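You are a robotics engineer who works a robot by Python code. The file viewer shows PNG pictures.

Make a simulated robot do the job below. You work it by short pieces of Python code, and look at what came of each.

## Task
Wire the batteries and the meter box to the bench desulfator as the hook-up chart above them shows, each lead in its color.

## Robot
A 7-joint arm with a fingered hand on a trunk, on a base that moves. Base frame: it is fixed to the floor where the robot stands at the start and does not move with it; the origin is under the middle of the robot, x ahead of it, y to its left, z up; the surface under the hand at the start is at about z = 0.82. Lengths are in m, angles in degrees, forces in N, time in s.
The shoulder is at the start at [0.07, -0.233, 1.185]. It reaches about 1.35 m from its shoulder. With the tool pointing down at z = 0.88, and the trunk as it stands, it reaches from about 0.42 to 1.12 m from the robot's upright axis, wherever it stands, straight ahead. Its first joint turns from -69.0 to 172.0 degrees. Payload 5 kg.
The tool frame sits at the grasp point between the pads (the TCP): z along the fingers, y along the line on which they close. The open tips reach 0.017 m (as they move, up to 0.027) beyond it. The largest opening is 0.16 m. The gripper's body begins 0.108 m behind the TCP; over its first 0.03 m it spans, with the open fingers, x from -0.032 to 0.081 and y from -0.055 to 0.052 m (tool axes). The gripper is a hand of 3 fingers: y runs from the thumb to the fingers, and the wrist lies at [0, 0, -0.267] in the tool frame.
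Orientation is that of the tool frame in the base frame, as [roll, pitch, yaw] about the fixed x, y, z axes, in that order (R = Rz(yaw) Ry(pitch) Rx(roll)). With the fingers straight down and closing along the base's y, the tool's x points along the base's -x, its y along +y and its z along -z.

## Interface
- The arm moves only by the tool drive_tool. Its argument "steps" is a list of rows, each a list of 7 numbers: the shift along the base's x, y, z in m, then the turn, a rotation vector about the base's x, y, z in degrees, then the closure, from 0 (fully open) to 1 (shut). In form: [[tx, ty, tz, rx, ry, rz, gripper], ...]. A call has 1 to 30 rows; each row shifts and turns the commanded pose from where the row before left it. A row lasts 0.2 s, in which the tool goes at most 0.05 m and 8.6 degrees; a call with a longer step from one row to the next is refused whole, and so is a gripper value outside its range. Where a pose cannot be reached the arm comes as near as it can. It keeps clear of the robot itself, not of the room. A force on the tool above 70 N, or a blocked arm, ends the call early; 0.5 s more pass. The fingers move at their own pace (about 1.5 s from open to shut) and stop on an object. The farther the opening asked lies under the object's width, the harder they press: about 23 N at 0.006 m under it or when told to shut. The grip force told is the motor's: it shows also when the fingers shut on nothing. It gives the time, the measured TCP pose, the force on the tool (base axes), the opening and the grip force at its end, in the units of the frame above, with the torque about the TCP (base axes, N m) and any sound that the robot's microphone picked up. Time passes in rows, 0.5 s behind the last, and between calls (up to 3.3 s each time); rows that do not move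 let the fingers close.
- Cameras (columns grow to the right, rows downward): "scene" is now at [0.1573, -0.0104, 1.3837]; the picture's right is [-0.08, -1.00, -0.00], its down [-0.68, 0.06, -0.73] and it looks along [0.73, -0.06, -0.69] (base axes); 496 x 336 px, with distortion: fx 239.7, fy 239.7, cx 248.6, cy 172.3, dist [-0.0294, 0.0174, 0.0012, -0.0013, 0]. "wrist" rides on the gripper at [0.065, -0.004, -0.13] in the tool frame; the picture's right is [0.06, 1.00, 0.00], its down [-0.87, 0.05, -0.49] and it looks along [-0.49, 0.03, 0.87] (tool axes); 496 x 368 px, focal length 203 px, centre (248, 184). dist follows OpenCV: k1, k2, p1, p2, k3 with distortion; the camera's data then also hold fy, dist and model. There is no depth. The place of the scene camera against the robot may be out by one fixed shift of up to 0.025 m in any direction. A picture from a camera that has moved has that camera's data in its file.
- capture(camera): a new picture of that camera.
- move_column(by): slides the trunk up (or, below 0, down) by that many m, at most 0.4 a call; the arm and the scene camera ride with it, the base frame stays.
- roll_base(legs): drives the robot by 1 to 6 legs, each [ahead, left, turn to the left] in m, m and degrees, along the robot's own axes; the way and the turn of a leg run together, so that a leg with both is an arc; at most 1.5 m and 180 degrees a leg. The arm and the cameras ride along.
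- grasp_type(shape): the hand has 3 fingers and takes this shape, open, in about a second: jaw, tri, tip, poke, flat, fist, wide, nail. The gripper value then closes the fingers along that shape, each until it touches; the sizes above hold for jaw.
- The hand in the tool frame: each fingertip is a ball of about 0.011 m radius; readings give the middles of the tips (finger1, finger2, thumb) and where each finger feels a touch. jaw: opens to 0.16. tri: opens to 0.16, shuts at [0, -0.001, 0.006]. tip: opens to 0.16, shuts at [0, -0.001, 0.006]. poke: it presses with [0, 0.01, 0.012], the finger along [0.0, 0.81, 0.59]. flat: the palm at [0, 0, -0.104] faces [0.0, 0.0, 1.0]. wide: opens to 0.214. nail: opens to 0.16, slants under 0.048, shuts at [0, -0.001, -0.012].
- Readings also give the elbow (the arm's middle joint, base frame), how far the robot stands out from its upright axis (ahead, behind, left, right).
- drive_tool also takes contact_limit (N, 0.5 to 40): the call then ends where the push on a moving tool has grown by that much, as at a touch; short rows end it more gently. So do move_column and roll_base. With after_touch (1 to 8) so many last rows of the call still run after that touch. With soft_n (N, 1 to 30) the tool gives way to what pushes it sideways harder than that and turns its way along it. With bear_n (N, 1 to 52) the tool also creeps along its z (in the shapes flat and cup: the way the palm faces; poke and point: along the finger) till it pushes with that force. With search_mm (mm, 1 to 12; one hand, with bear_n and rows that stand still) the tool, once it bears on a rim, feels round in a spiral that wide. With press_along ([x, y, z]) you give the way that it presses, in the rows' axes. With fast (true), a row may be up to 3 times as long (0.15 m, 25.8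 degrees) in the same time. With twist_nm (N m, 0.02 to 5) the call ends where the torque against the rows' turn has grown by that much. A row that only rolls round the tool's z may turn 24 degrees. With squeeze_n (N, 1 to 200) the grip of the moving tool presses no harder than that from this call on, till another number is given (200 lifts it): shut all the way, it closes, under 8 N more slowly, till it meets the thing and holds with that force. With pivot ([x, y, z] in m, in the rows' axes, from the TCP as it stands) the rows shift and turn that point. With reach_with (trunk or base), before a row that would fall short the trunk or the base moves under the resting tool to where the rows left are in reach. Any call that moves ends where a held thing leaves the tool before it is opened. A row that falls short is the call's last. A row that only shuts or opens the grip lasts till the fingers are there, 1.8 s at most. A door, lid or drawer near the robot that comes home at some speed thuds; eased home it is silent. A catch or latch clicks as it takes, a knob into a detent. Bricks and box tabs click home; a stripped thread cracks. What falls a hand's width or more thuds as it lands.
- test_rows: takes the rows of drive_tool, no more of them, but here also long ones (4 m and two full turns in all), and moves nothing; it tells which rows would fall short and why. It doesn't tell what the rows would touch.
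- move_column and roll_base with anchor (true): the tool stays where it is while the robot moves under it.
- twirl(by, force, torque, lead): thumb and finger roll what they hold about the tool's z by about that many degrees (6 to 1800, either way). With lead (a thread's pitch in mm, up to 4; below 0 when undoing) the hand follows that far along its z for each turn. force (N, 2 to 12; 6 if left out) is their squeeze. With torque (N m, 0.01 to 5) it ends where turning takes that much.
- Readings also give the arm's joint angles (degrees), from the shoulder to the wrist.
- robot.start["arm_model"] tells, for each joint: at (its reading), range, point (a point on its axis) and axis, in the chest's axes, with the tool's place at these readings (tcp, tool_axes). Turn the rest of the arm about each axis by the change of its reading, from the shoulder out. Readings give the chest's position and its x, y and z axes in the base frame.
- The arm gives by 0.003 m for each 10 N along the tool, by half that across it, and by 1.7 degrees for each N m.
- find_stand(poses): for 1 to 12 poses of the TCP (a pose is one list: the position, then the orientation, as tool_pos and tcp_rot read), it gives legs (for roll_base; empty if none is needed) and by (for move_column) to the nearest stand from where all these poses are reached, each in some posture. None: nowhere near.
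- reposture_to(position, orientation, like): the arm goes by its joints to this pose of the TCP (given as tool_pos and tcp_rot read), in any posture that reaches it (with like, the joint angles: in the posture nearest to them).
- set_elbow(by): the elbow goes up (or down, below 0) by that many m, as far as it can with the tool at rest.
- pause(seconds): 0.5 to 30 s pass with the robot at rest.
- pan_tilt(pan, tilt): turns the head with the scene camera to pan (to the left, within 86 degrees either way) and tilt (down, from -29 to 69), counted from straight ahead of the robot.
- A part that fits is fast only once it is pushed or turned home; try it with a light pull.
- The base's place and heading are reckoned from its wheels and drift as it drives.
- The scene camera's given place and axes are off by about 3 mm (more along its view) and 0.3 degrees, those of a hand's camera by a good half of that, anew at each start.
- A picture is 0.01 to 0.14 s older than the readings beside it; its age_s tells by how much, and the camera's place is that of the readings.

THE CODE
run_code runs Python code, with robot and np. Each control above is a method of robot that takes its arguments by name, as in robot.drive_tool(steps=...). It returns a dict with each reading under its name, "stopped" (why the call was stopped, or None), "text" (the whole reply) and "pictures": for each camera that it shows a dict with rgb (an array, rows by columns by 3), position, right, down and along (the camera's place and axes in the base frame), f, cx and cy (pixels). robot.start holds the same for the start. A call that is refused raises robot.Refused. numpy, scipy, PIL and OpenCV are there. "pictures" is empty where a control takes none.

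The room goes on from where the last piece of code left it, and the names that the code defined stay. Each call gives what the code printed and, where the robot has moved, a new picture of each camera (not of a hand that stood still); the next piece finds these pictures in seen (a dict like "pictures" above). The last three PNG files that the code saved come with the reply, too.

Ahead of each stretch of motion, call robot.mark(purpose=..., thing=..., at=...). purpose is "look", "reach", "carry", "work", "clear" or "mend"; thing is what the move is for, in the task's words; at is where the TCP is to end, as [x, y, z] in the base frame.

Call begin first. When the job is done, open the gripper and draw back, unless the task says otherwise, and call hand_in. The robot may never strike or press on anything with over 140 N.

Request:
begin()

```text
The code runs in /workdir/runs/start0.
clock: 0.0
tool_pos: [0.6847, 0.1085, 1.0684]
tcp_rot: [179.9, -0.2, -179.9]
ft_force: [0.4, -0.6, -0.5]
moment: [0.01, 0.0, -0.05]
opening: 0.16
gripper_force: 0.0
shape: jaw
fingertips: [[0.0148, 0.0906, 0.0067], [-0.015, 0.0904, 0.0068], [-0.0005, -0.0922, 0.0052]]
joint angles: [119.9, 11.0, -99.5, 99.3, -81.7, 28.1, 87.9]
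elbow: [0.5597, -0.3018, 1.4575]
trunk travel left (down, up): [-0.575, 0.365]
robot x, y, heading: [0.0008, 0.0001, -0.3]
stands out: [0.738, 0.28, 0.28, 0.377]
chest position: [0.006, -0.0028, 1.1846]
chest axes: [[1.0, 0.0, -0.0047], [0.0, 1.0, 0.0018], [0.0047, -0.0018, 1.0]]
head pan, tilt: [-4.5, 43.0]
at 0 s; pictures: scene, wrist
```

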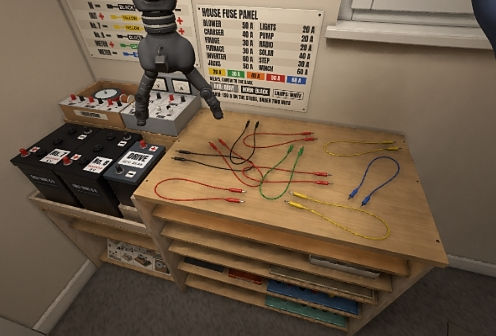

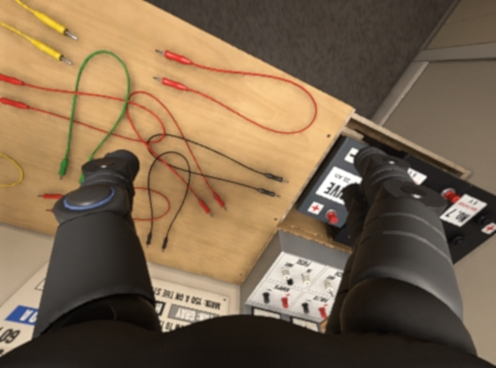

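```python
from PIL import Image
import cv2
print(robot.start.keys())
print(robot.start['arm_model'])
for k,v in robot.start['pictures'].items():
    print(k,{a:b for a,b in v.items() if a!='rgb'})
def save(p,name,box=None,s=3):
    im=Image.fromarray(p['rgb'] if isinstance(p,dict) else p)
    if box: im=im.crop(box)
    im=im.resize((int(im.width*s),int(im.height*s)),Image.BICUBIC)
    im.save(name)
save(robot.start['pictures']['scene'],'a.png',s=3)
save(robot.start['pictures']['wrist'],'b.png',s=3)
```

```text
dict_keys(['stopped', 'text', 'clock', 'tool_pos', 'tcp_rot', 'ft_force', 'moment', 'opening', 'gripper_force', 'shape', 'fingertips', 'joint angles', 'elbow', 'trunk travel left (down, up)', 'robot x, y, heading', 'stands out', 'chest position', 'chest axes', 'head pan, tilt', 'pictures', 'arm_model'])
{'at': [119.86, 11.03, -99.51, 99.32, -81.69, 28.1, 87.9], 'range': [[-66.0, 170.0], [-23.0, 147.0], [-147.0, 147.0], [2.0, 144.0], [-84.0, 84.0], [-115.0, 115.0], [-172.0, 172.0]], 'point': [[0.0645, -0.1432, 0.0011], [0.0645, -0.2311, 0.0013], [0.2075, -0.2632, 0.0843], [0.5505, -0.3015, 0.2763], [0.6282, 0.1155, 0.2395], [0.6733, 0.1137, 0.1568], [0.6737, 0.1136, 0.1018]], 'axis': [[0.0, -1.0, 0.0018], [0.502, -0.0015, -0.8649], [0.8489, -0.1904, 0.4931], [-0.4678, 0.1637, 0.8686], [0.8776, -0.031, 0.4785], [0.0365, 0.9993, -0.0022], [0.0084, -0.0025, -1.0]], 'slides': [False, False, False, False, False, False, False], 'tcp': [0.6755, 0.113, -0.1099], 'tool_axes': [[-1.0, -0.0001, -0.0084], [0.0, 1.0, -0.0025], [0.0084, -0.0025, -1.0]]}
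scene {'position': array([ 0.1573, -0.0104,  1.3837]), 'right': array([-0.0788, -0.9969, -0.0014]), 'down': array([-0.6829,  0.055 , -0.7284]), 'along': array([ 0.7262, -0.0565, -0.6852]), 'f': 239.7, 'cx': 248.6, 'cy': 172.3, 'fy': 239.7, 'dist': array([-0.0294,  0.0174,  0.0012, -0.0013,  0.    ]), 'model': 'radial', 'age_s': 0.026}
wrist {'position': array([0.621 , 0.1037, 1.1999]), 'right': array([-6.35e-02,  9.98e-01,  1.00e-04]), 'down': array([0.8693, 0.0552, 0.4912]), 'along': array([ 0.4902,  0.0313, -0.8711]), 'f': 202.7, 'cx': 248.0, 'cy': 184.0, 'age_s': 0.025}
at 0 s; pictures: a.png, b.png
```

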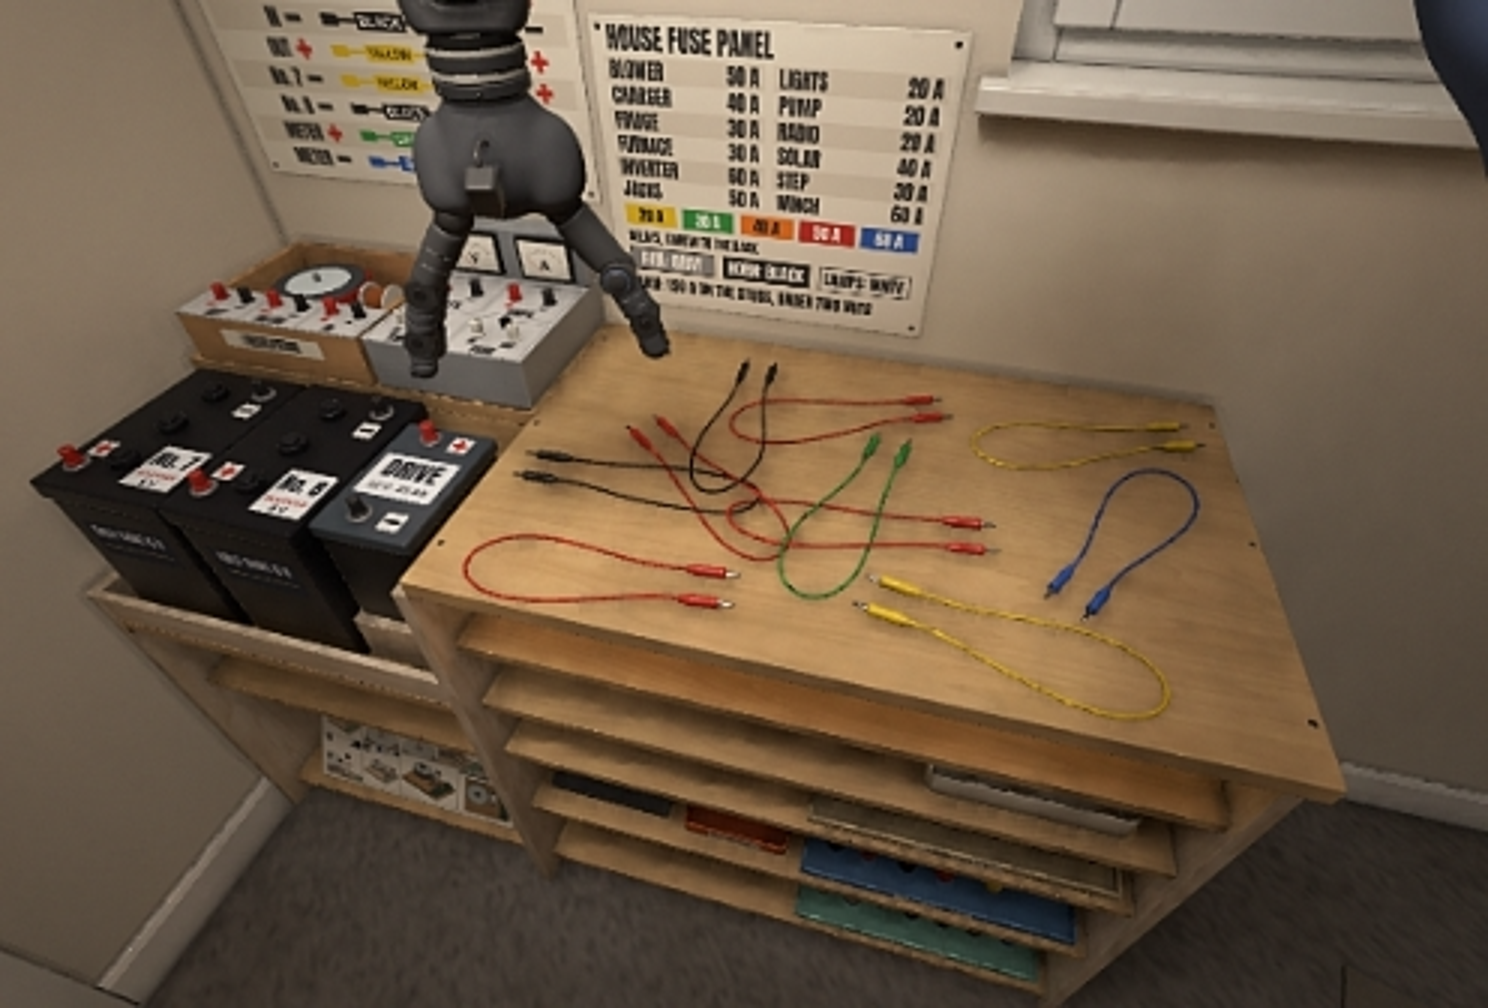

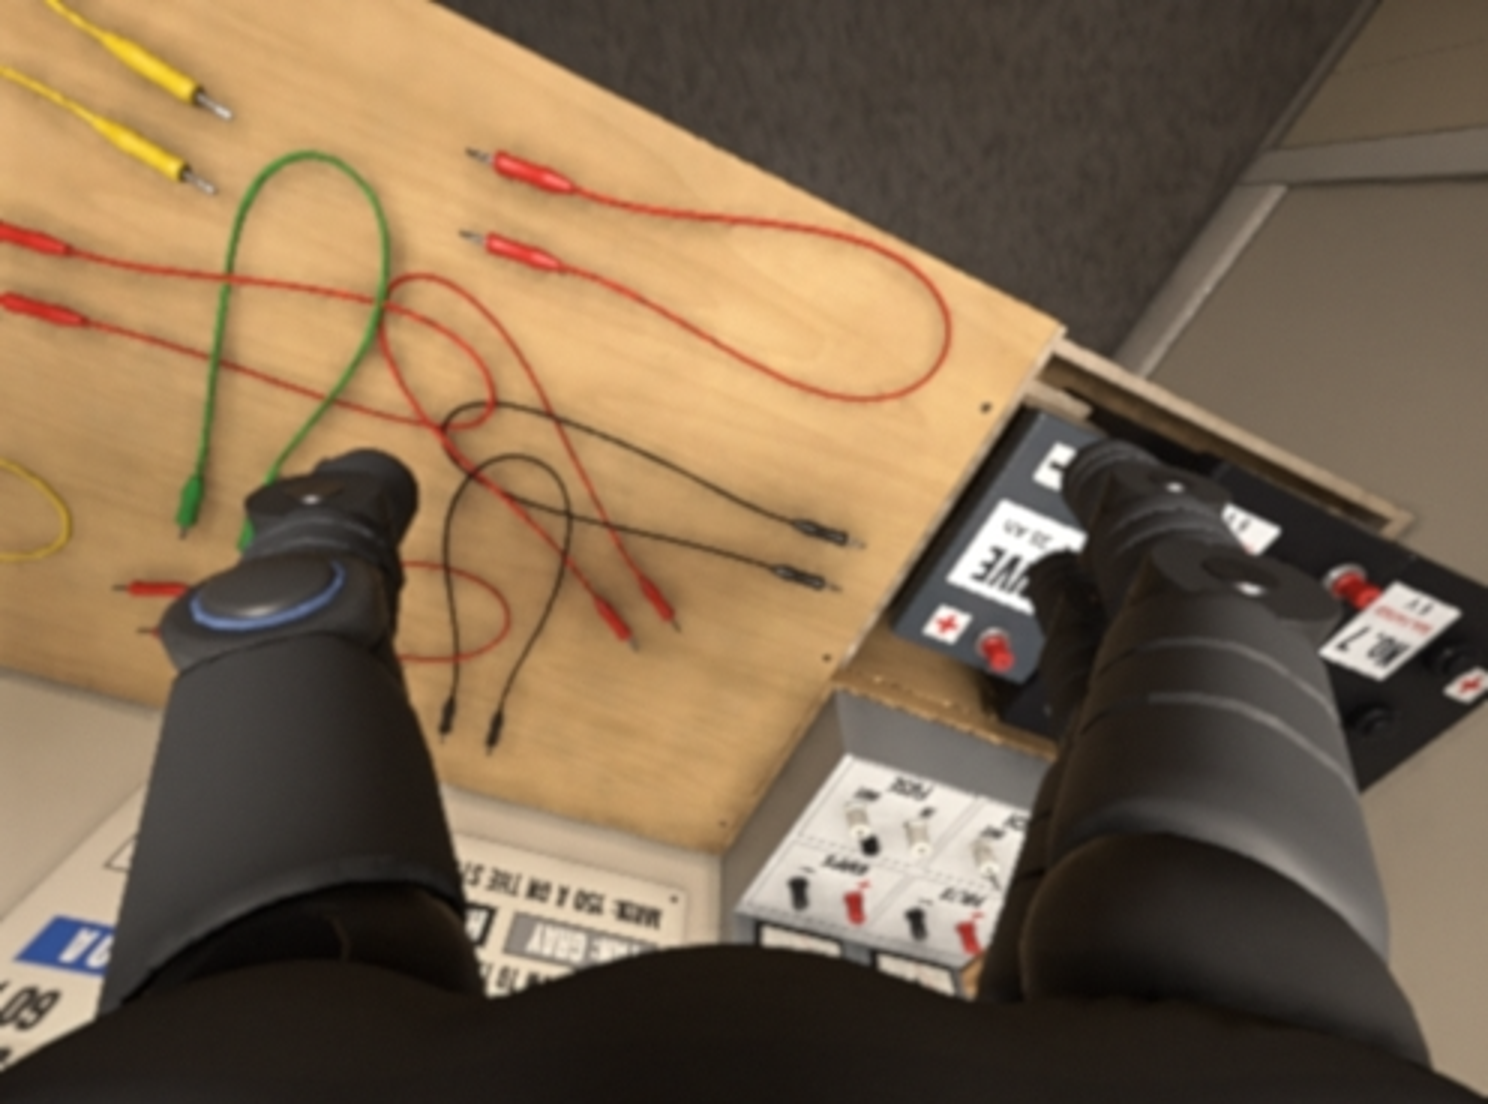

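```python
robot.mark(purpose="look", thing="hook-up chart", at=[0.6847,0.1085,1.0684])
r=robot.pan_tilt(pan=22,tilt=22)
print(r['text'])
c=robot.capture(camera='scene')
P={}
P['s0']=robot.start['pictures']['scene'];P['w0']=robot.start['pictures']['wrist']
P['s1']=c['pictures']['scene']
save(P['s1'],'a.png',s=3)
```

```text
clock: 1.3
tool_pos: [0.685, 0.1084, 1.0683]
tcp_rot: [179.9, -0.2, -179.9]
ft_force: [-0.2, 0.1, 0.2]
moment: [-0.01, -0.01, 0.02]
opening: 0.16
gripper_force: 0.0
shape: jaw
fingertips: [[0.0148, 0.0906, 0.0067], [-0.015, 0.0904, 0.0068], [-0.0005, -0.0922, 0.0052]]
joint angles: [119.8, 11.1, -99.5, 99.3, -81.7, 28.1, 87.9]
elbow: [0.5557, -0.3047, 1.4583]
trunk travel left (down, up): [-0.575, 0.365]
robot x, y, heading: [0.0008, 0.0001, -0.3]
stands out: [0.739, 0.28, 0.28, 0.378]
chest position: [0.006, -0.0028, 1.1846]
chest axes: [[1.0, 0.0, -0.0047], [0.0, 1.0, 0.0018], [0.0047, -0.0018, 1.0]]
head pan, tilt: [22.1, 21.9]
at 1 s; pictures: scene, wrist, a.png
```

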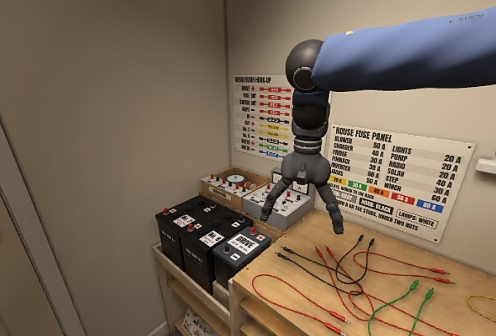

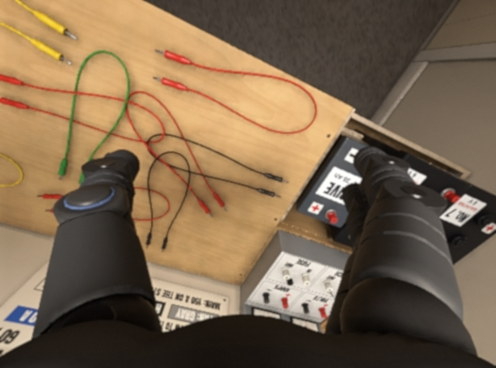

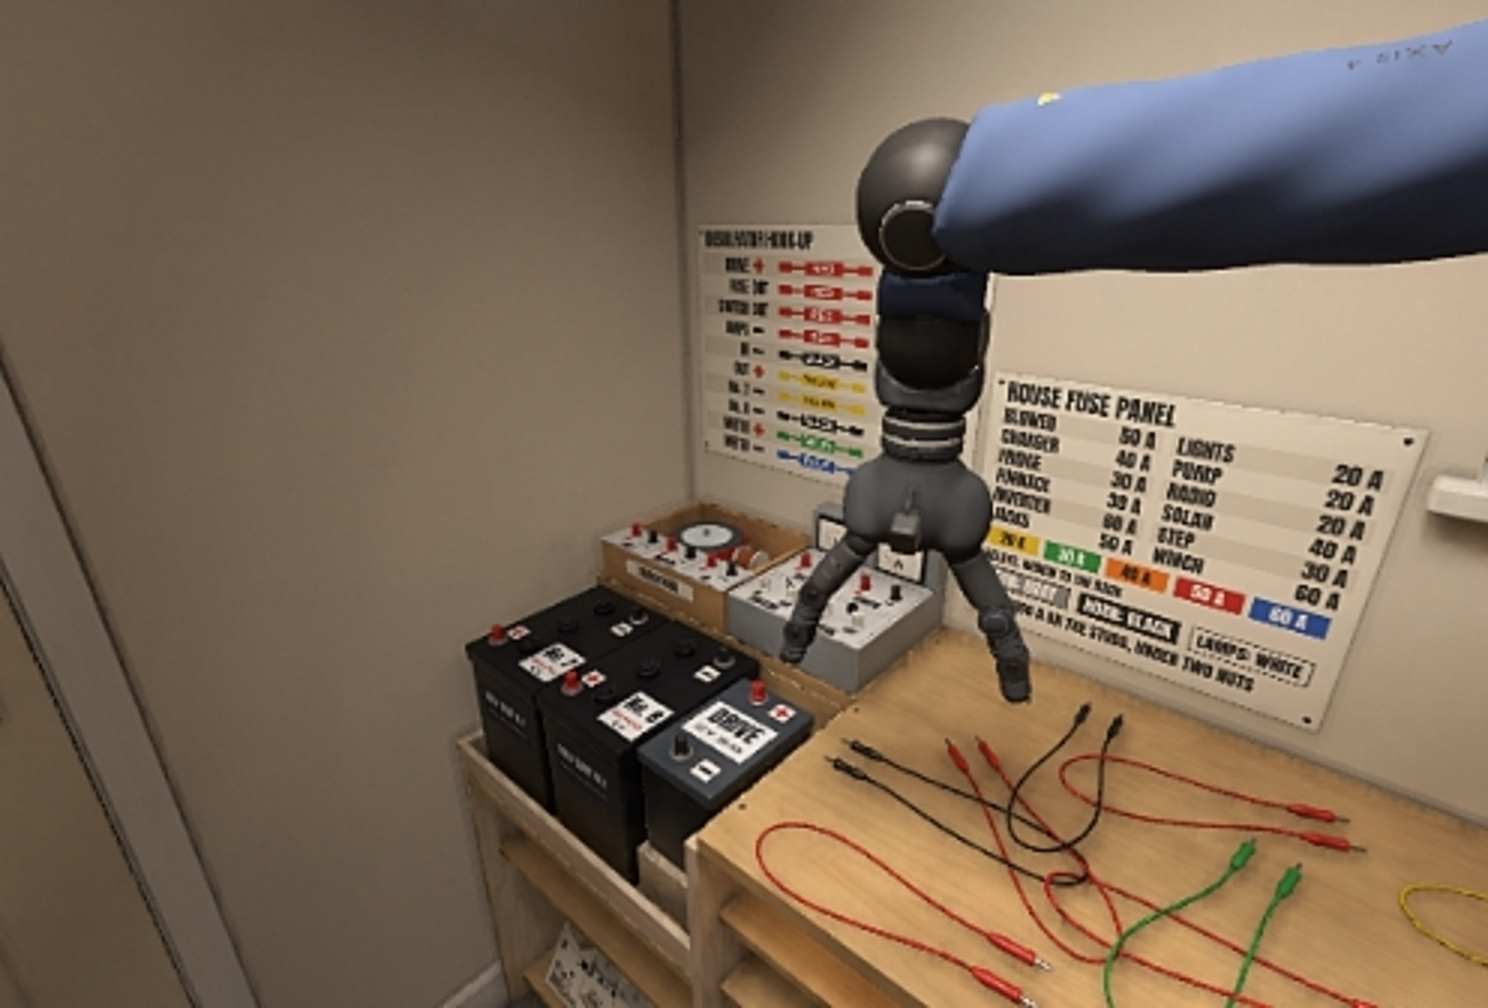

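```python
from scipy.spatial.transform import Rotation as Rot
np.set_printoptions(precision=4,suppress=True,linewidth=150)
def camR(p):
    R=np.array([p['right'],p['down'],p['along']],float).T
    u,s,vt=np.linalg.svd(R); return u@vt
def Kd(p):
    K=np.array([[p['f'],0,p['cx']],[0,p.get('fy',p['f']),p['cy']],[0,0,1.]])
    d=np.array(p.get('dist',np.zeros(5)),float)
    return K,d
def ray(p,uv):
    K,d=Kd(p)
    x=cv2.undistortPoints(np.array([[uv]],float),K,d)[0,0]
    v=camR(p)@np.array([x[0],x[1],1.]); return np.array(p['position'],float),v/np.linalg.norm(v)
def onz(p,uv,z):
    o,v=ray(p,uv); return o+v*(z-o[2])/v[2]
def proj(p,X):
    X=np.atleast_2d(np.array(X,float)); K,d=Kd(p)
    Xc=(X-p['position'])@camR(p)
    uv,_=cv2.projectPoints(Xc,np.zeros(3),np.zeros(3),K,d); uv=uv[:,0]
    return uv[0] if len(uv)==1 else uv
def tri(obs):
    A=np.zeros((3,3));b=np.zeros(3)
    for p,uv in obs:
        o,v=ray(p,uv);M=np.eye(3)-np.outer(v,v);A+=M;b+=M@o
    X=np.linalg.solve(A,b)
    return X,[np.round(proj(p,X)-np.array(uv),1) for p,uv in obs]
def t3(u,v): return ((u+.5)/3-.5,(v+.5)/3-.5)
s0,w0,s1=P['s0'],P['w0'],P['s1']
print({a:b for a,b in s1.items() if a!='rgb'})
for n,a,b in [('screw FL',(440,542),(986,407)),('screw ML',(535,422),(826,657)),('red pin1',(733,605),(467,152)),('red pin2',(740,575),(459,235)),('yel1',(853,603),(230,116)),('yel2',(867,576),(215,191)),('drive+',(428,425),(1000,660)),('amps-',(548,291),(800,882)),('amps+',(514,287),(854,897))]:
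    print(n,tri([(s0,t3(*a)),(w0,t3(*b))]))
for n,a in [('FL',(402,582)),('FR',(1345,793)),('BR',(1215,403)),('BL',(607,325))]:
    print(n,onz(s0,t3(*a),0.82))
```

```text
{'position': array([0.1642, 0.0411, 1.424 ]), 'right': array([ 0.3757, -0.9268, -0.0034]), 'down': array([-0.3506, -0.1387, -0.9262]), 'along': array([ 0.8579,  0.3491, -0.3771]), 'f': 239.7, 'cx': 248.6, 'cy': 172.3, 'fy': 239.7, 'dist': array([-0.0294,  0.0174,  0.0012, -0.0013,  0.    ]), 'model': 'radial', 'age_s': 0.04}
screw FL (array([0.7118, 0.2605, 0.8483]), [array([3.1, 0.3]), array([5.5, 0.2])])
screw ML (array([0.8701, 0.1786, 0.887 ]), [array([ 1.7, -0.3]), array([ 3.1, -0.5])])
red pin1 (array([ 0.6049, -0.032 ,  0.8473]), [array([ 0.1, -0.1]), array([ 0.3, -0.1])])
red pin2 (array([ 0.6413, -0.0413,  0.8493]), [array([ 0., -0.]), array([ 0.1, -0. ])])
yel1 (array([ 0.5983, -0.1464,  0.8446]), [array([-0.5,  0.5]), array([-1.5,  0.5])])
yel2 (array([ 0.6308, -0.166 ,  0.8447]), [array([-0.8,  0.8]), array([-2.2,  0.8])])
drive+ (array([0.8722, 0.3002, 0.8838]), [array([2.9, 0.8]), array([5.2, 1.4])])
amps- (array([0.8453, 0.1368, 1.059 ]), [array([-0.8,  0.4]), array([-2.1,  1. ])])
amps+ (array([0.8168, 0.1557, 1.0795]), [array([ 1.1, -0.2]), array([ 3.2, -0.6])])
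FL [0.6862 0.3117 0.82  ]
FR [ 0.3876 -0.5211  0.82  ]
BR [ 0.9366 -0.728   0.82  ]
BL [1.2246 0.1315 0.82  ]
at 1 s; pictures: none, as the robot has not moved
```

```python
from PIL import ImageDraw
def Rof(r): return Rot.from_euler('xyz',r['tcp_rot'],degrees=True).as_matrix()
def tips(r): return np.array(r['tool_pos'])+np.array(r['fingertips'])@Rof(r).T
def show(p,name,box=None,s=3,pts=None,lines=None,grid=0,rot=False):
    im=Image.fromarray(p['rgb'])
    if box is None: box=(0,0,im.width,im.height)
    box=tuple(int(b) for b in box)
    im=im.crop(box); im=im.resize((int(im.width*s),int(im.height*s)),Image.BICUBIC)
    d=ImageDraw.Draw(im)
    f=lambda uv:((uv[0]+.5-box[0])*s-.5,(uv[1]+.5-box[1])*s-.5)
    if grid:
        for x in range((box[0]//grid+1)*grid,box[2],grid):
            X=f((x,0))[0]; d.line([X,0,X,8],fill=(0,255,255)); d.text((X+2,8),str(x),fill=(0,255,255))
        for y in range((box[1]//grid+1)*grid,box[3],grid):
            Y=f((0,y))[1]; d.line([0,Y,8,Y],fill=(0,255,255)); d.text((10,Y-5),str(y),fill=(0,255,255))
    if pts is not None:
        for i,X in enumerate(pts):
            x,y=f(proj(p,X) if len(X)==3 else X); d.line([x-5,y,x+5,y],fill=(0,255,0)); d.line([x,y-5,x,y+5],fill=(0,255,0))
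    if lines is not None:
        for L in lines:
            q=[f(proj(p,X) if len(X)==3 else X) for X in L]; d.line(q,fill=(0,255,255))
    if rot: im=im.rotate(180)
    if name: im.save(name)
    return im
T=tips(robot.start); print(T)
show(s0,'a.png',(110,60,250,150),8,pts=T,grid=10)
show(s1,'b.png',(230,160,370,250),8,pts=T,grid=10)
show(s1,'c.png',(220,65,340,170),9,grid=10)
```

```text
[[0.6697 0.1991 1.0619]
 [0.6995 0.1989 1.0617]
 [0.6853 0.0163 1.063 ]]
at 1 s; pictures: a.png, b.png, c.png
```

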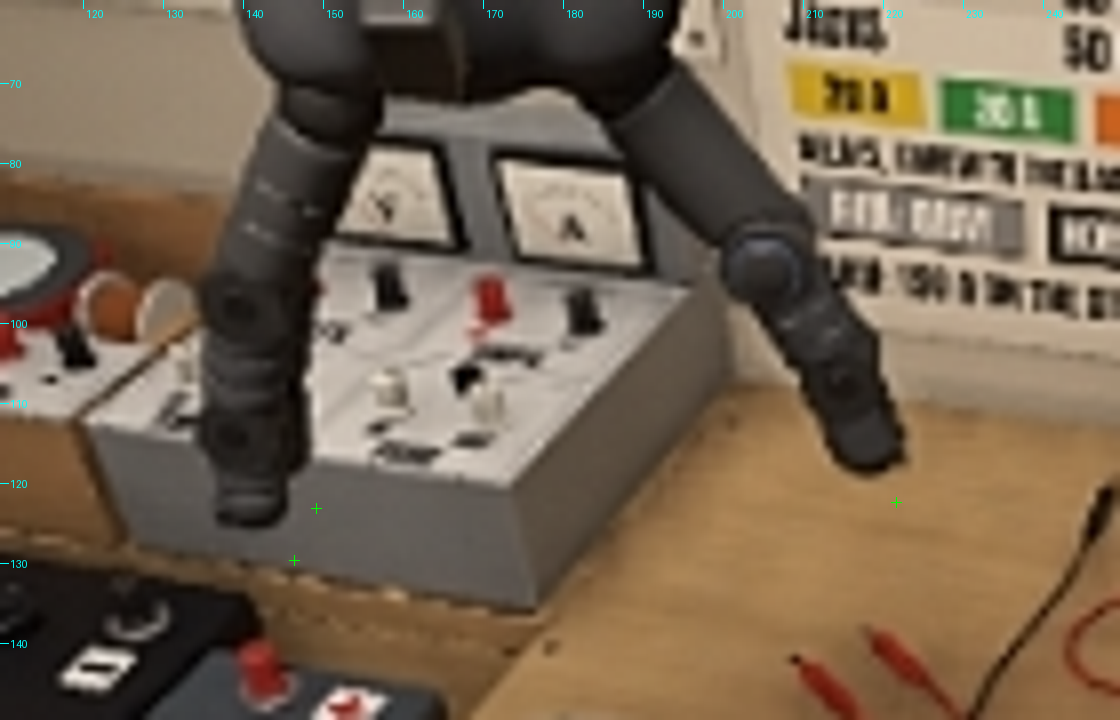

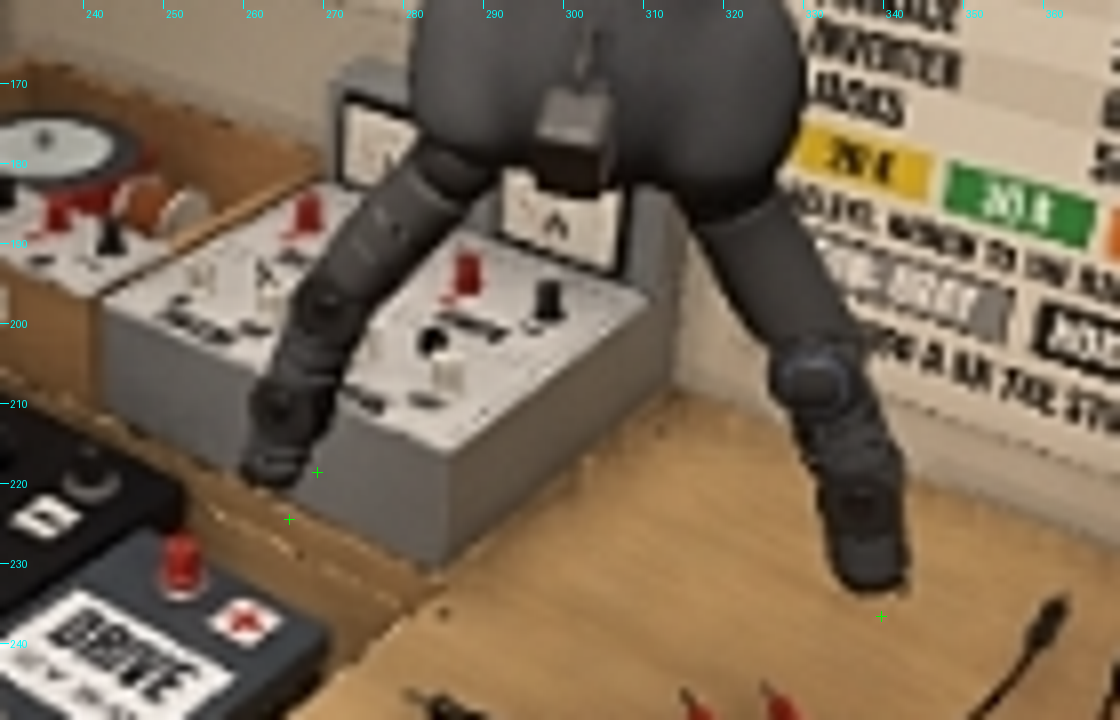

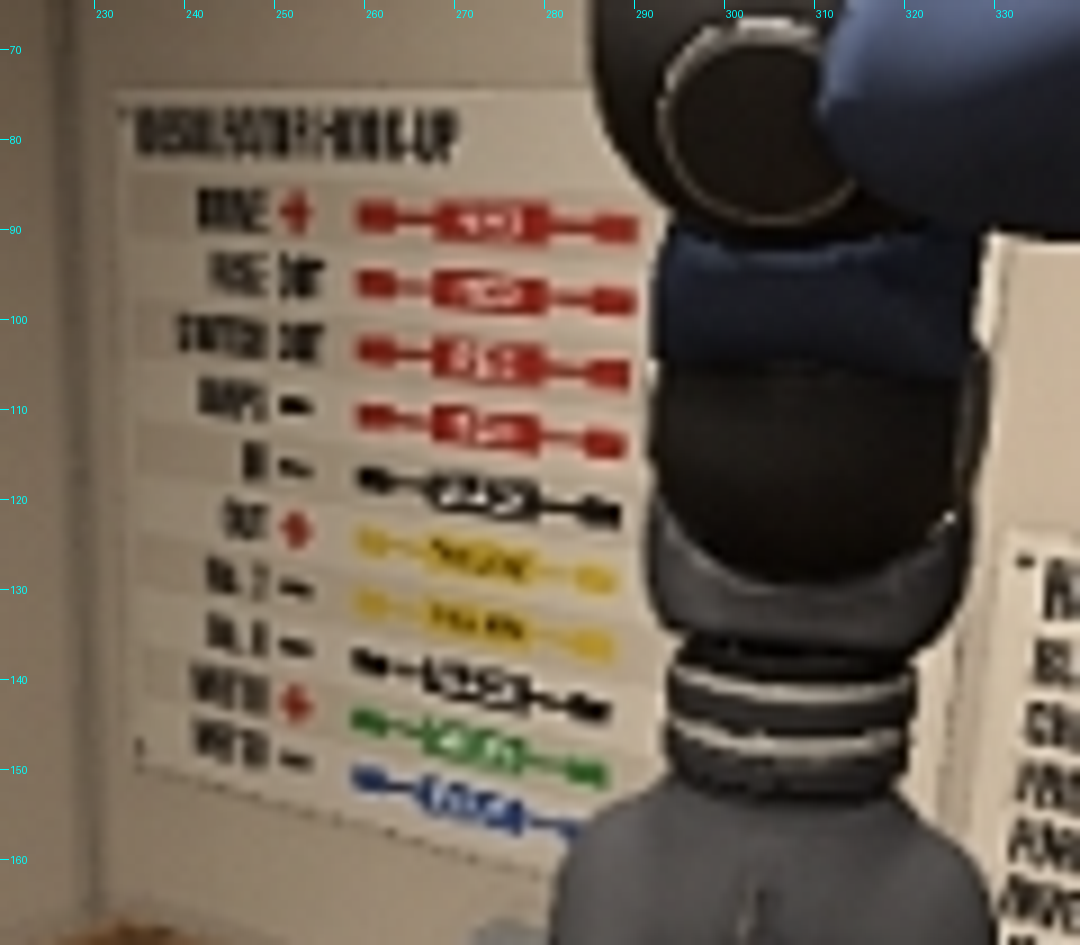

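```python
from scipy.optimize import least_squares
def sh(p,d):
    q=dict(p); q['position']=np.array(p['position'])+d; return q
pairs=[((440,542),(986,407),0),((535,422),(826,657),0),((733,605),(467,152),.005),((740,575),(459,235),.005),((853,603),(230,116),.005),((867,576),(215,191),.005),((742,361),(492,752),.005),((773,364),(445,742),.005),((527,453),(840,589),.005),((513,475),(864,545),.005)]
def res(x):
    d=x[:3];o=[]
    o+=list(proj(sh(s0,d),T[2])-(218,114.3))+list(proj(sh(s0,d),T[0])-(141,121.2))
    o+=list(proj(sh(s1,d),T[2])-(338,229.3))+list(proj(sh(s1,d),T[0])-(263.7,216.8))
    for a,b,h in pairs:
        X=onz(w0,t3(*b),x[3]+h); o+=list(proj(sh(s0,d),X)-t3(*a))
    return np.array(o)
f=least_squares(res,[0,0,0,.82]);print(f.x,np.round(f.fun,1))
DS=f.x[:3];ZT=f.x[3]
s0c,s1c=sh(s0,DS),sh(s1,DS)
for n,a in [('FL',(402,582)),('FR',(1345,793)),('BR',(1215,403)),('BL',(607,325))]:
    print(n,onz(s0c,t3(*a),ZT))
for n,a,b,c in [('drive+',(428,425),(757,683),(1000,660)),('amps-',(548,291),(896,586),(800,882)),('amps+',(514,287),(865,576),(854,897))]:
    print(n,tri([(s0c,t3(*a)),(s1c,t3(*b))]))
for n,a,b in [('No7+',(66,450),(496,627)),('No8+',(196,475),(570,675)),('drive-',(354,502),(681,738)),('des1',(217,285),(635,525))]:
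    print(n,tri([(s0c,t3(*a)),(s1c,t3(*b))]))
```

```text
[ 0.0046 -0.0077 -0.0247  0.8255] [-0.3  0.4 -1.5  0.8 -0.2 -0.9 -1.2 -0.1  0.6 -0.3  1.1  0.7 -0.1 -0.4  0.2 -0.5  0.2 -0.2 -0.2 -0.2  1.6  0.5  0.5  0.3  0.8  0.2  0.5 -0.4]
FL [0.6624 0.2868 0.8255]
FR [ 0.3799 -0.5014  0.8255]
BR [ 0.8994 -0.6972  0.8255]
BL [1.172  0.1162 0.8255]
drive+ (array([0.9608, 0.3401, 0.8036]), [array([-0.2,  0.3]), array([ 0.2, -0.2])])
amps- (array([1.1356, 0.1867, 0.9009]), [array([-0.,  0.]), array([ 0., -0.])])
amps+ (array([1.1568, 0.2383, 0.8985]), [array([-0.1,  0.2]), array([ 0.1, -0.1])])
No7+ (array([0.9267, 0.7671, 0.8179]), [array([-0.,  0.]), array([ 0., -0.])])
No8+ (array([0.8616, 0.5826, 0.818 ]), [array([-0.2,  0.2]), array([ 0.2, -0.1])])
drive- (array([0.794 , 0.3757, 0.8218]), [array([ 0.1, -0.2]), array([-0.1,  0.1])])
des1 (array([1.2095, 0.6755, 0.896 ]), [array([-0.1,  0.2]), array([ 0.1, -0.1])])
at 1 s; pictures: none, as the robot has not moved
```

```python
def ortho(p,O,U,V,ur,vr,z,res=0.001,name=None,grid=0.1,pts=None):
    # image: columns along -U (right), rows along -V (toward robot)
    us=np.arange(ur[1],ur[0],-res); vs=np.arange(vr[1],vr[0],-res)
    uu,vv=np.meshgrid(us,vs)
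    X=np.stack([O[0]+uu*U[0]+vv*V[0],O[1]+uu*U[1]+vv*V[1],np.full(uu.shape,z)],-1).reshape(-1,3)
    Xc=(X-p['position'])@camR(p); K,d=Kd(p)
    x=Xc[:,0]/Xc[:,2];y=Xc[:,1]/Xc[:,2];r2=x*x+y*y
    k=1+d[0]*r2+d[1]*r2*r2
    xd=x*k+2*d[2]*x*y+d[3]*(r2+2*x*x); yd=y*k+d[2]*(r2+2*y*y)+2*d[3]*x*y
    mx=(K[0,0]*xd+K[0,2]); my=(K[1,1]*yd+K[1,2]); mx[Xc[:,2]<0]=-10
    out=cv2.remap(p['rgb'],mx.reshape(uu.shape).astype('f4'),my.reshape(uu.shape).astype('f4'),cv2.INTER_CUBIC)
    im=Image.fromarray(out); dr=ImageDraw.Draw(im)
    if grid:
        for u in np.arange(np.ceil(ur[0]/grid),np.floor(ur[1]/grid)+1)*grid:
            x=(ur[1]-u)/res; dr.line([x,0,x,10],fill=(0,255,255)); dr.text((x+2,10),'%.2f'%u,fill=(0,255,255))
            for v in np.arange(np.ceil(vr[0]/grid),np.floor(vr[1]/grid)+1)*grid:
                y=(vr[1]-v)/res; dr.ellipse([x-1,y-1,x+1,y+1],fill=(0,255,255))
        for v in np.arange(np.ceil(vr[0]/grid),np.floor(vr[1]/grid)+1)*grid:
            y=(vr[1]-v)/res; dr.line([0,y,10,y],fill=(0,255,255)); dr.text((12,y-5),'%.2f'%v,fill=(0,255,255))
    if pts is not None:
        for q in pts:
            x=(ur[1]-q[0])/res;y=(vr[1]-q[1])/res; dr.line([x-5,y,x+5,y],fill=(0,255,0)); dr.line([x,y-5,x,y+5],fill=(0,255,0))
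    if name: im.save(name)
    return im
O=np.array([0.6624,0.2868]); a=np.radians(-19.3); V=np.array([np.cos(a),np.sin(a)]); U=np.array([-V[1],V[0]])
ortho(s0c,O,U,V,(-0.9,0.65),(-0.05,0.6),ZT+0.003,0.001,'a.png');
ortho(w0,O,U,V,(-0.6,0.1),(-0.05,0.6),ZT+0.003,0.0006,'b.png');
```

```text
at 1 s; pictures: a.png, b.png
```

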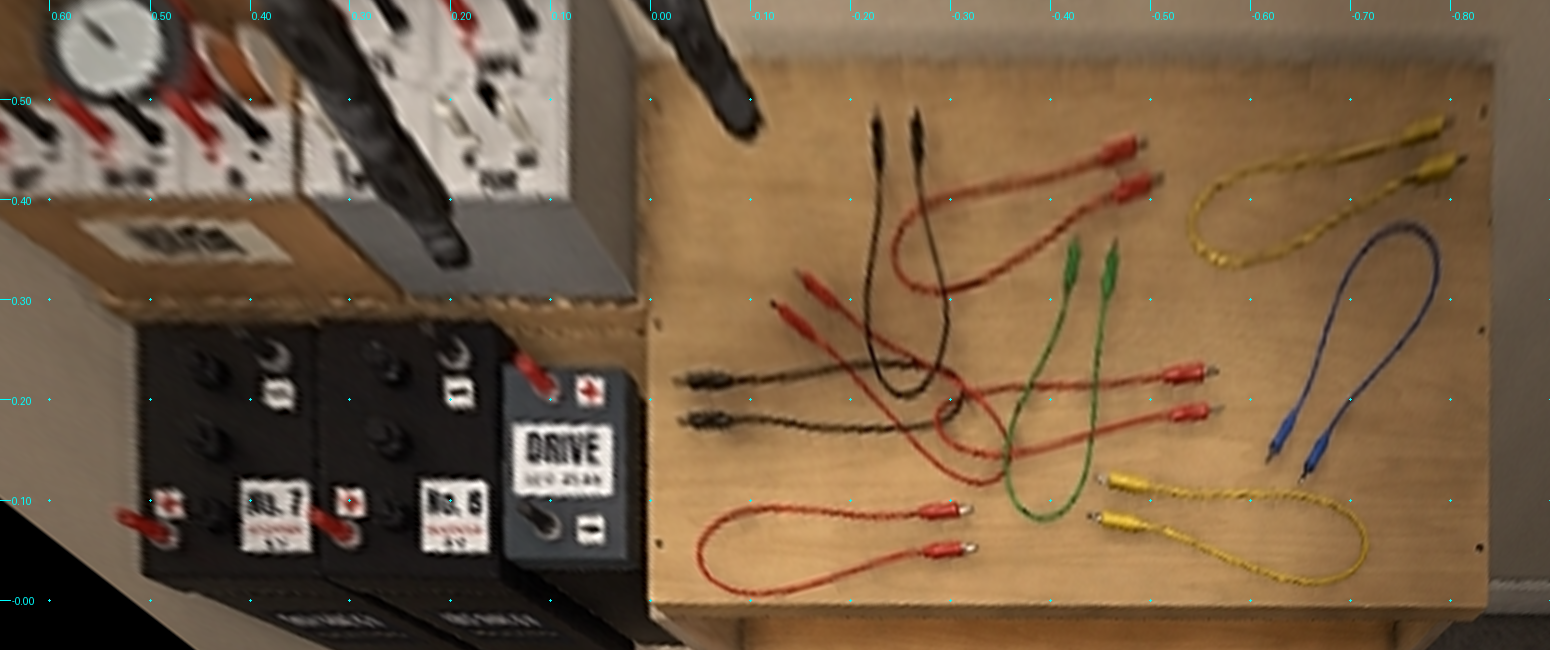

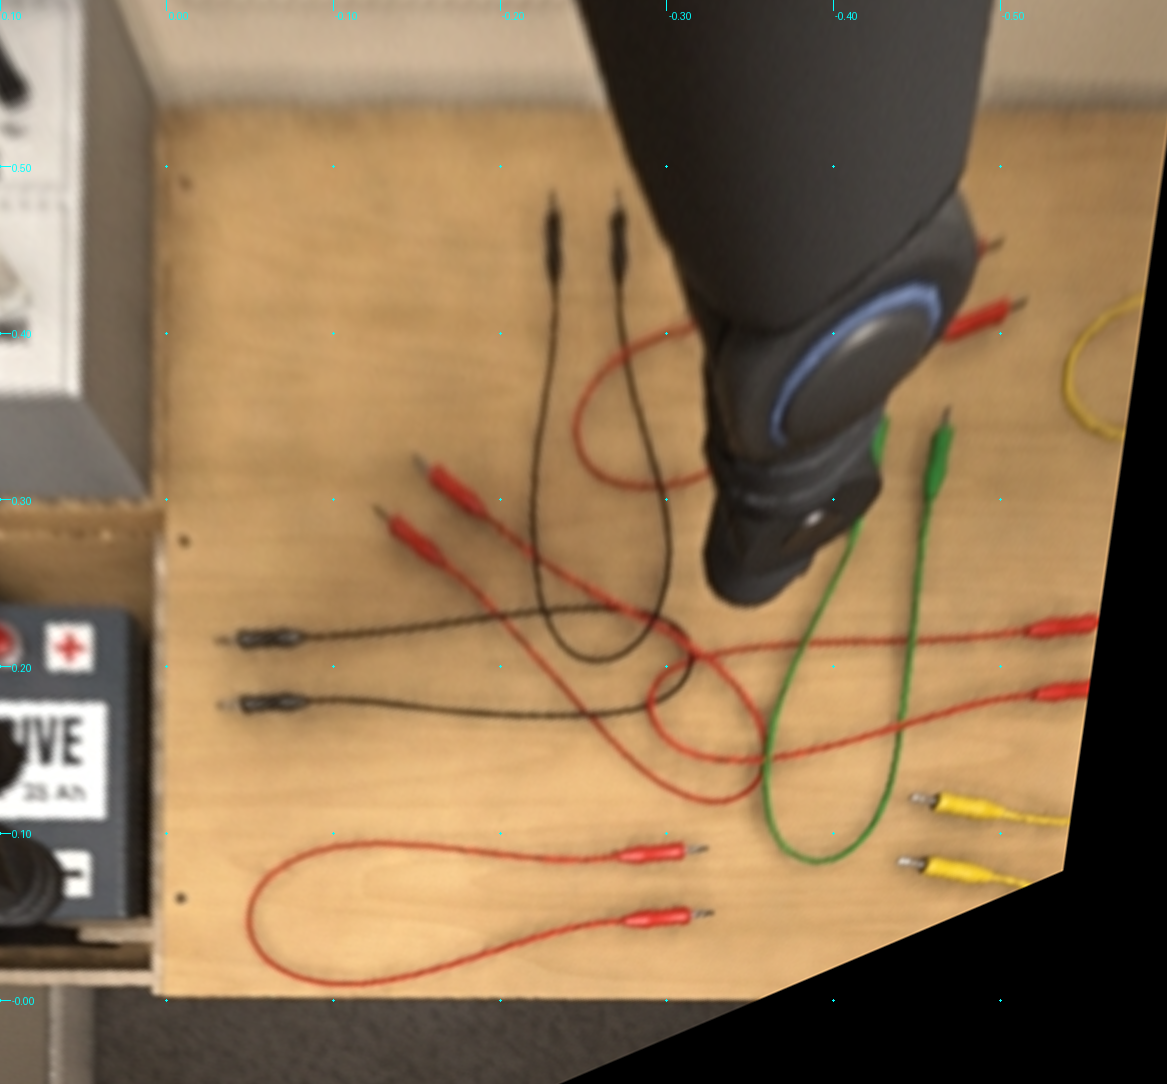

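```python
import time
AM=robot.start['arm_model']
Q0=np.array(AM['at']);RNG=np.array(AM['range']);PT=np.array(AM['point']);AX=np.array(AM['axis']);AX/=np.linalg.norm(AX,axis=1)[:,None]
TCP0=np.array(AM['tcp']);TA0=np.array(AM['tool_axes']).T
def rod(a,t):
    K=np.array([[0,-a[2],a[1]],[a[2],0,-a[0]],[-a[1],a[0],0]]);return np.eye(3)+np.sin(t)*K+(1-np.cos(t))*K@K
def fk(q):
    R=np.eye(3);t=np.zeros(3);pts=[];axs=[]
    for i in range(7):
        pts.append(R@PT[i]+t);axs.append(R@AX[i])
        Ri=rod(AX[i],np.radians(q[i]-Q0[i]));t=t+R@(PT[i]-Ri@PT[i]);R=R@Ri
    return R@TCP0+t,R@TA0,np.array(pts),np.array(axs)
def ik(p,R,q0,it=80,center=0.15):
    q=np.array(q0,float);mid=RNG.mean(1);half=(RNG[:,1]-RNG[:,0])/2
    for k in range(it):
        pp,RR,pts,axs=fk(q)
        e=np.r_[p-pp,0.3*Rot.from_matrix(R@RR.T).as_rotvec()]
        J=np.vstack([np.cross(axs,pp-pts).T,0.3*axs.T])
        Ji=J.T@np.linalg.inv(J@J.T+1e-4*np.eye(6))
        x=(q-mid)/half
        dq=Ji@e+(np.eye(7)-Ji@J)@(-center*x**5*(k<it-15))
        m=np.abs(dq).max()
        if m>0.3:dq*=0.3/m
        q=np.clip(q+np.degrees(dq),RNG[:,0],RNG[:,1])
    pp,RR,pts,axs=fk(q)
    err=np.linalg.norm(p-pp)+0.3*np.linalg.norm(Rot.from_matrix(R@RR.T).as_rotvec())
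    return q,err,np.min(np.minimum(q-RNG[:,0],RNG[:,1]-q))
DOWN=np.array([0,0,-1.])
def hv(deg): return np.array([np.cos(np.radians(deg)),np.sin(np.radians(deg)),0])
def toolR(head,elev,camup):
    # fingers point along heading 'head', 'elev' degrees below horizontal; camera on upper or under side
    h=hv(head);e=np.radians(elev);z=np.cos(e)*h+np.sin(e)*DOWN;x=np.sin(e)*h-np.cos(e)*DOWN
    if not camup:x=-x
    return np.array([x,np.cross(z,x),z]).T
# bench coords (u left, v ahead); robot squared to bench at (ur,vr)
picks={'R1':(-0.29,0.09,-88),'B1':(-0.06,0.2,90),'B2':(-0.25,0.46,0),'R2':(-0.16,0.3,50),'R3':(-0.47,0.43,-75),'R4':(-0.54,0.2,-83),'G':(-0.44,0.34,-8),'Y1':(-0.47,0.1,80),'Y2':(-0.78,0.45,-75),'Bl':(-0.65,0.15,150),'sec':(-0.1,0.15,-90),'sec2':(0.08,0.15,-95)}
ins={'OUT+':(0.47,0.35,0.93),'7+':(0.49,0.07,0.87),'V+':(0.2,0.46,0.93),'A-':(0.06,0.46,0.93),'D-':(0.1,0.075,0.87)}
rng=np.random.default_rng(0)
def best(p,R):
    b=None
    for q7 in (-120,0,120):
        q0=Q0.copy();q0[6]=q7;q0[4]=-50
        r=ik(p,R,q0,60)
        sc=r[2]-1000*r[1]
        if b is None or sc>b[0]:b=(sc,)+r
    return b
for ur,vr,zc in [(0.0,-0.5,1.185),(0.0,-0.5,1.35)]:
    print('stand',ur,vr,zc)
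    for n,(u,v,hd) in picks.items():
        p=np.array([v-vr-0.006,u-ur,0.835-zc])
        o=[best(p,toolR(hd,48,cu)) for cu in (False,True)]
        print(n,[(np.round(b[1]).astype(int).tolist(),round(b[2],3),round(b[3])) for b in o])
    for n,(u,v,z) in ins.items():
        p=np.array([v-vr-0.006,u-ur,z-zc])
        o=[best(p,toolR(40,45,cu)) for cu in (True,False)]
        print(n,[(np.round(b[1]).astype(int).tolist(),round(b[2],3),round(b[3])) for b in o])
```

```text
stand 0.0 -0.5 1.185
R1 [([122, 8, -145, 125, -75, 9, -172], np.float64(0.013), 0), ([120, 11, -142, 125, -79, 8, 5], np.float64(0.0), 5)]
B1 [([80, 51, -87, 113, -51, 13, -27], np.float64(0.0), 31), ([74, 51, -78, 112, -57, 12, 152], np.float64(0.0), 20)]
B2 [([87, 46, -95, 101, -55, -36, 44], np.float64(0.0), 29), ([93, 45, -104, 101, -51, -33, -133], np.float64(0.0), 33)]
R2 [([76, 58, -83, 115, -47, -10, -1], np.float64(0.0), 29), ([53, 52, -50, 114, -63, -16, 172], np.float64(0.009), 0)]
R3 [([105, 28, -131, 78, -84, -15, 125], np.float64(0.0), 0), ([106, 27, -132, 78, -83, -14, -55], np.float64(0.0), 1)]
R4 [([119, 38, -146, 111, -84, -13, 150], np.float64(0.0), 0), ([119, 38, -146, 111, -84, -13, -30], np.float64(0.0), 0)]
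G [([85, 67, -93, 114, -55, -37, 43], np.float64(0.0), 29), ([87, 67, -96, 114, -54, -37, -136], np.float64(0.0), 30)]
Y1 [([84, 88, -93, 110, -57, 32, -51], np.float64(0.0), 27), ([79, 88, -88, 110, -58, 32, 129], np.float64(0.0), 26)]
Y2 [([92, 48, -104, 57, -76, -34, 84], np.float64(0.0), 8), ([94, 47, -108, 58, -75, -31, -95], np.float64(0.0), 9)]
Bl [([114, 38, -147, 62, -84, 70, -172], np.float64(0.41), 0), ([114, 38, -147, 62, -84, 70, 8], np.float64(0.41), 0)]
sec [([123, -13, -144, 108, -68, 28, -172], np.float64(0.01), 0), ([118, -7, -137, 107, -78, 24, 4], np.float64(0.0), 6)]
sec2 [([120, -23, -140, 89, -75, 43, -172], np.float64(0.06), 0), ([116, -23, -135, 87, -83, 38, 2], np.float64(0.002), 0)]
OUT+ [([101, -9, -104, 79, -46, -20, -133], np.float64(0.0), 14), ([86, -7, -84, 77, -58, -33, 31], np.float64(0.0), 16)]
7+ [([30, -17, -61, 106, -12, -94, 130], np.float64(0.0), 6), ([97, -17, -100, 102, -67, -40, 76], np.float64(0.0), 6)]
V+ [([105, 14, -113, 90, -34, -12, -144], np.float64(0.0), 28), ([93, 18, -95, 88, -46, -19, 25], np.float64(0.0), 38)]
A- [([105, 28, -114, 97, -33, -10, -151], np.float64(0.0), 21), ([92, 31, -94, 96, -45, -16, 20], np.float64(0.0), 39)]
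D- [([98, 24, -106, 141, -60, -47, -113], np.float64(0.0), 3), ([97, 24, -105, 141, -61, -47, 67], np.float64(0.0), 3)]
stand 0.0 -0.5 1.35
R1 [([103, 9, -145, 115, -78, -3, -172], np.float64(0.0), 0), ([102, 10, -143, 115, -80, -4, 8], np.float64(0.0), 4)]
B1 [([68, 49, -90, 105, -44, 8, -38], np.float64(0.0), 39), ([60, 48, -78, 105, -52, 6, 139], np.float64(0.0), 32)]
B2 [([71, 45, -92, 94, -39, -41, 30], np.float64(0.0), 45), ([21, 9, -3, 95, -26, -72, 121], np.float64(0.0), 32)]
R2 [([61, 55, -82, 107, -35, -14, -15], np.float64(0.0), 37), ([43, 51, -57, 106, -48, -18, 159], np.float64(0.0), 13)]
R3 [([88, 28, -119, 69, -82, -28, 122], np.float64(0.0), 2), ([89, 28, -122, 69, -81, -26, -58], np.float64(0.0), 3)]
R4 [([98, 40, -137, 102, -84, -25, 150], np.float64(0.0), 0), ([98, 40, -137, 102, -84, -25, -30], np.float64(0.0), 0)]
G [([64, 65, -87, 107, -35, -43, 27], np.float64(0.0), 37), ([12, 12, 18, 106, -53, -73, 137], np.float64(0.0), 31)]
Y1 [([67, 82, -94, 103, -43, 28, -57], np.float64(0.0), 41), ([61, 82, -87, 103, -45, 28, 122], np.float64(0.0), 39)]
Y2 [([75, 45, -93, 49, -65, -40, 76], np.float64(0.0), 19), ([79, 44, -101, 50, -64, -35, -100], np.float64(0.0), 20)]
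Bl [([92, 37, -147, 47, -84, 70, -169], np.float64(0.208), 0), ([92, 37, -147, 47, -84, 70, 11], np.float64(0.208), 0)]
sec [([104, -11, -144, 98, -74, 16, -172], np.float64(0.004), 0), ([101, -7, -139, 97, -81, 12, 6], np.float64(0.0), 3)]
sec2 [([100, -23, -142, 78, -80, 30, -172], np.float64(0.055), 0), ([98, -23, -138, 77, -84, 27, 3], np.float64(0.01), 0)]
OUT+ [([90, -10, -110, 75, -37, -26, -141], np.float64(0.0), 13), ([74, -6, -88, 74, -44, -39, 18], np.float64(0.0), 17)]
7+ [([29, -9, -74, 99, 13, -79, 118], np.float64(0.0), 14), ([50, -9, -81, 97, -53, -73, 19], np.float64(0.0), 14)]
V+ [([95, 12, -119, 85, -24, -17, -150], np.float64(0.0), 22), ([76, 17, -88, 84, -40, -27, 9], np.float64(0.0), 40)]
A- [([40, 10, -24, 87, -67, -52, 150], np.float64(0.0), 17), ([79, 30, -94, 91, -36, -22, 8], np.float64(0.0), 48)]
D- [([77, 30, -111, 132, -32, -60, -152], np.float64(0.0), 12), ([56, 34, -87, 132, -45, -62, 19], np.float64(0.0), 12)]
at 1 s; pictures: none, as the robot has not moved
```

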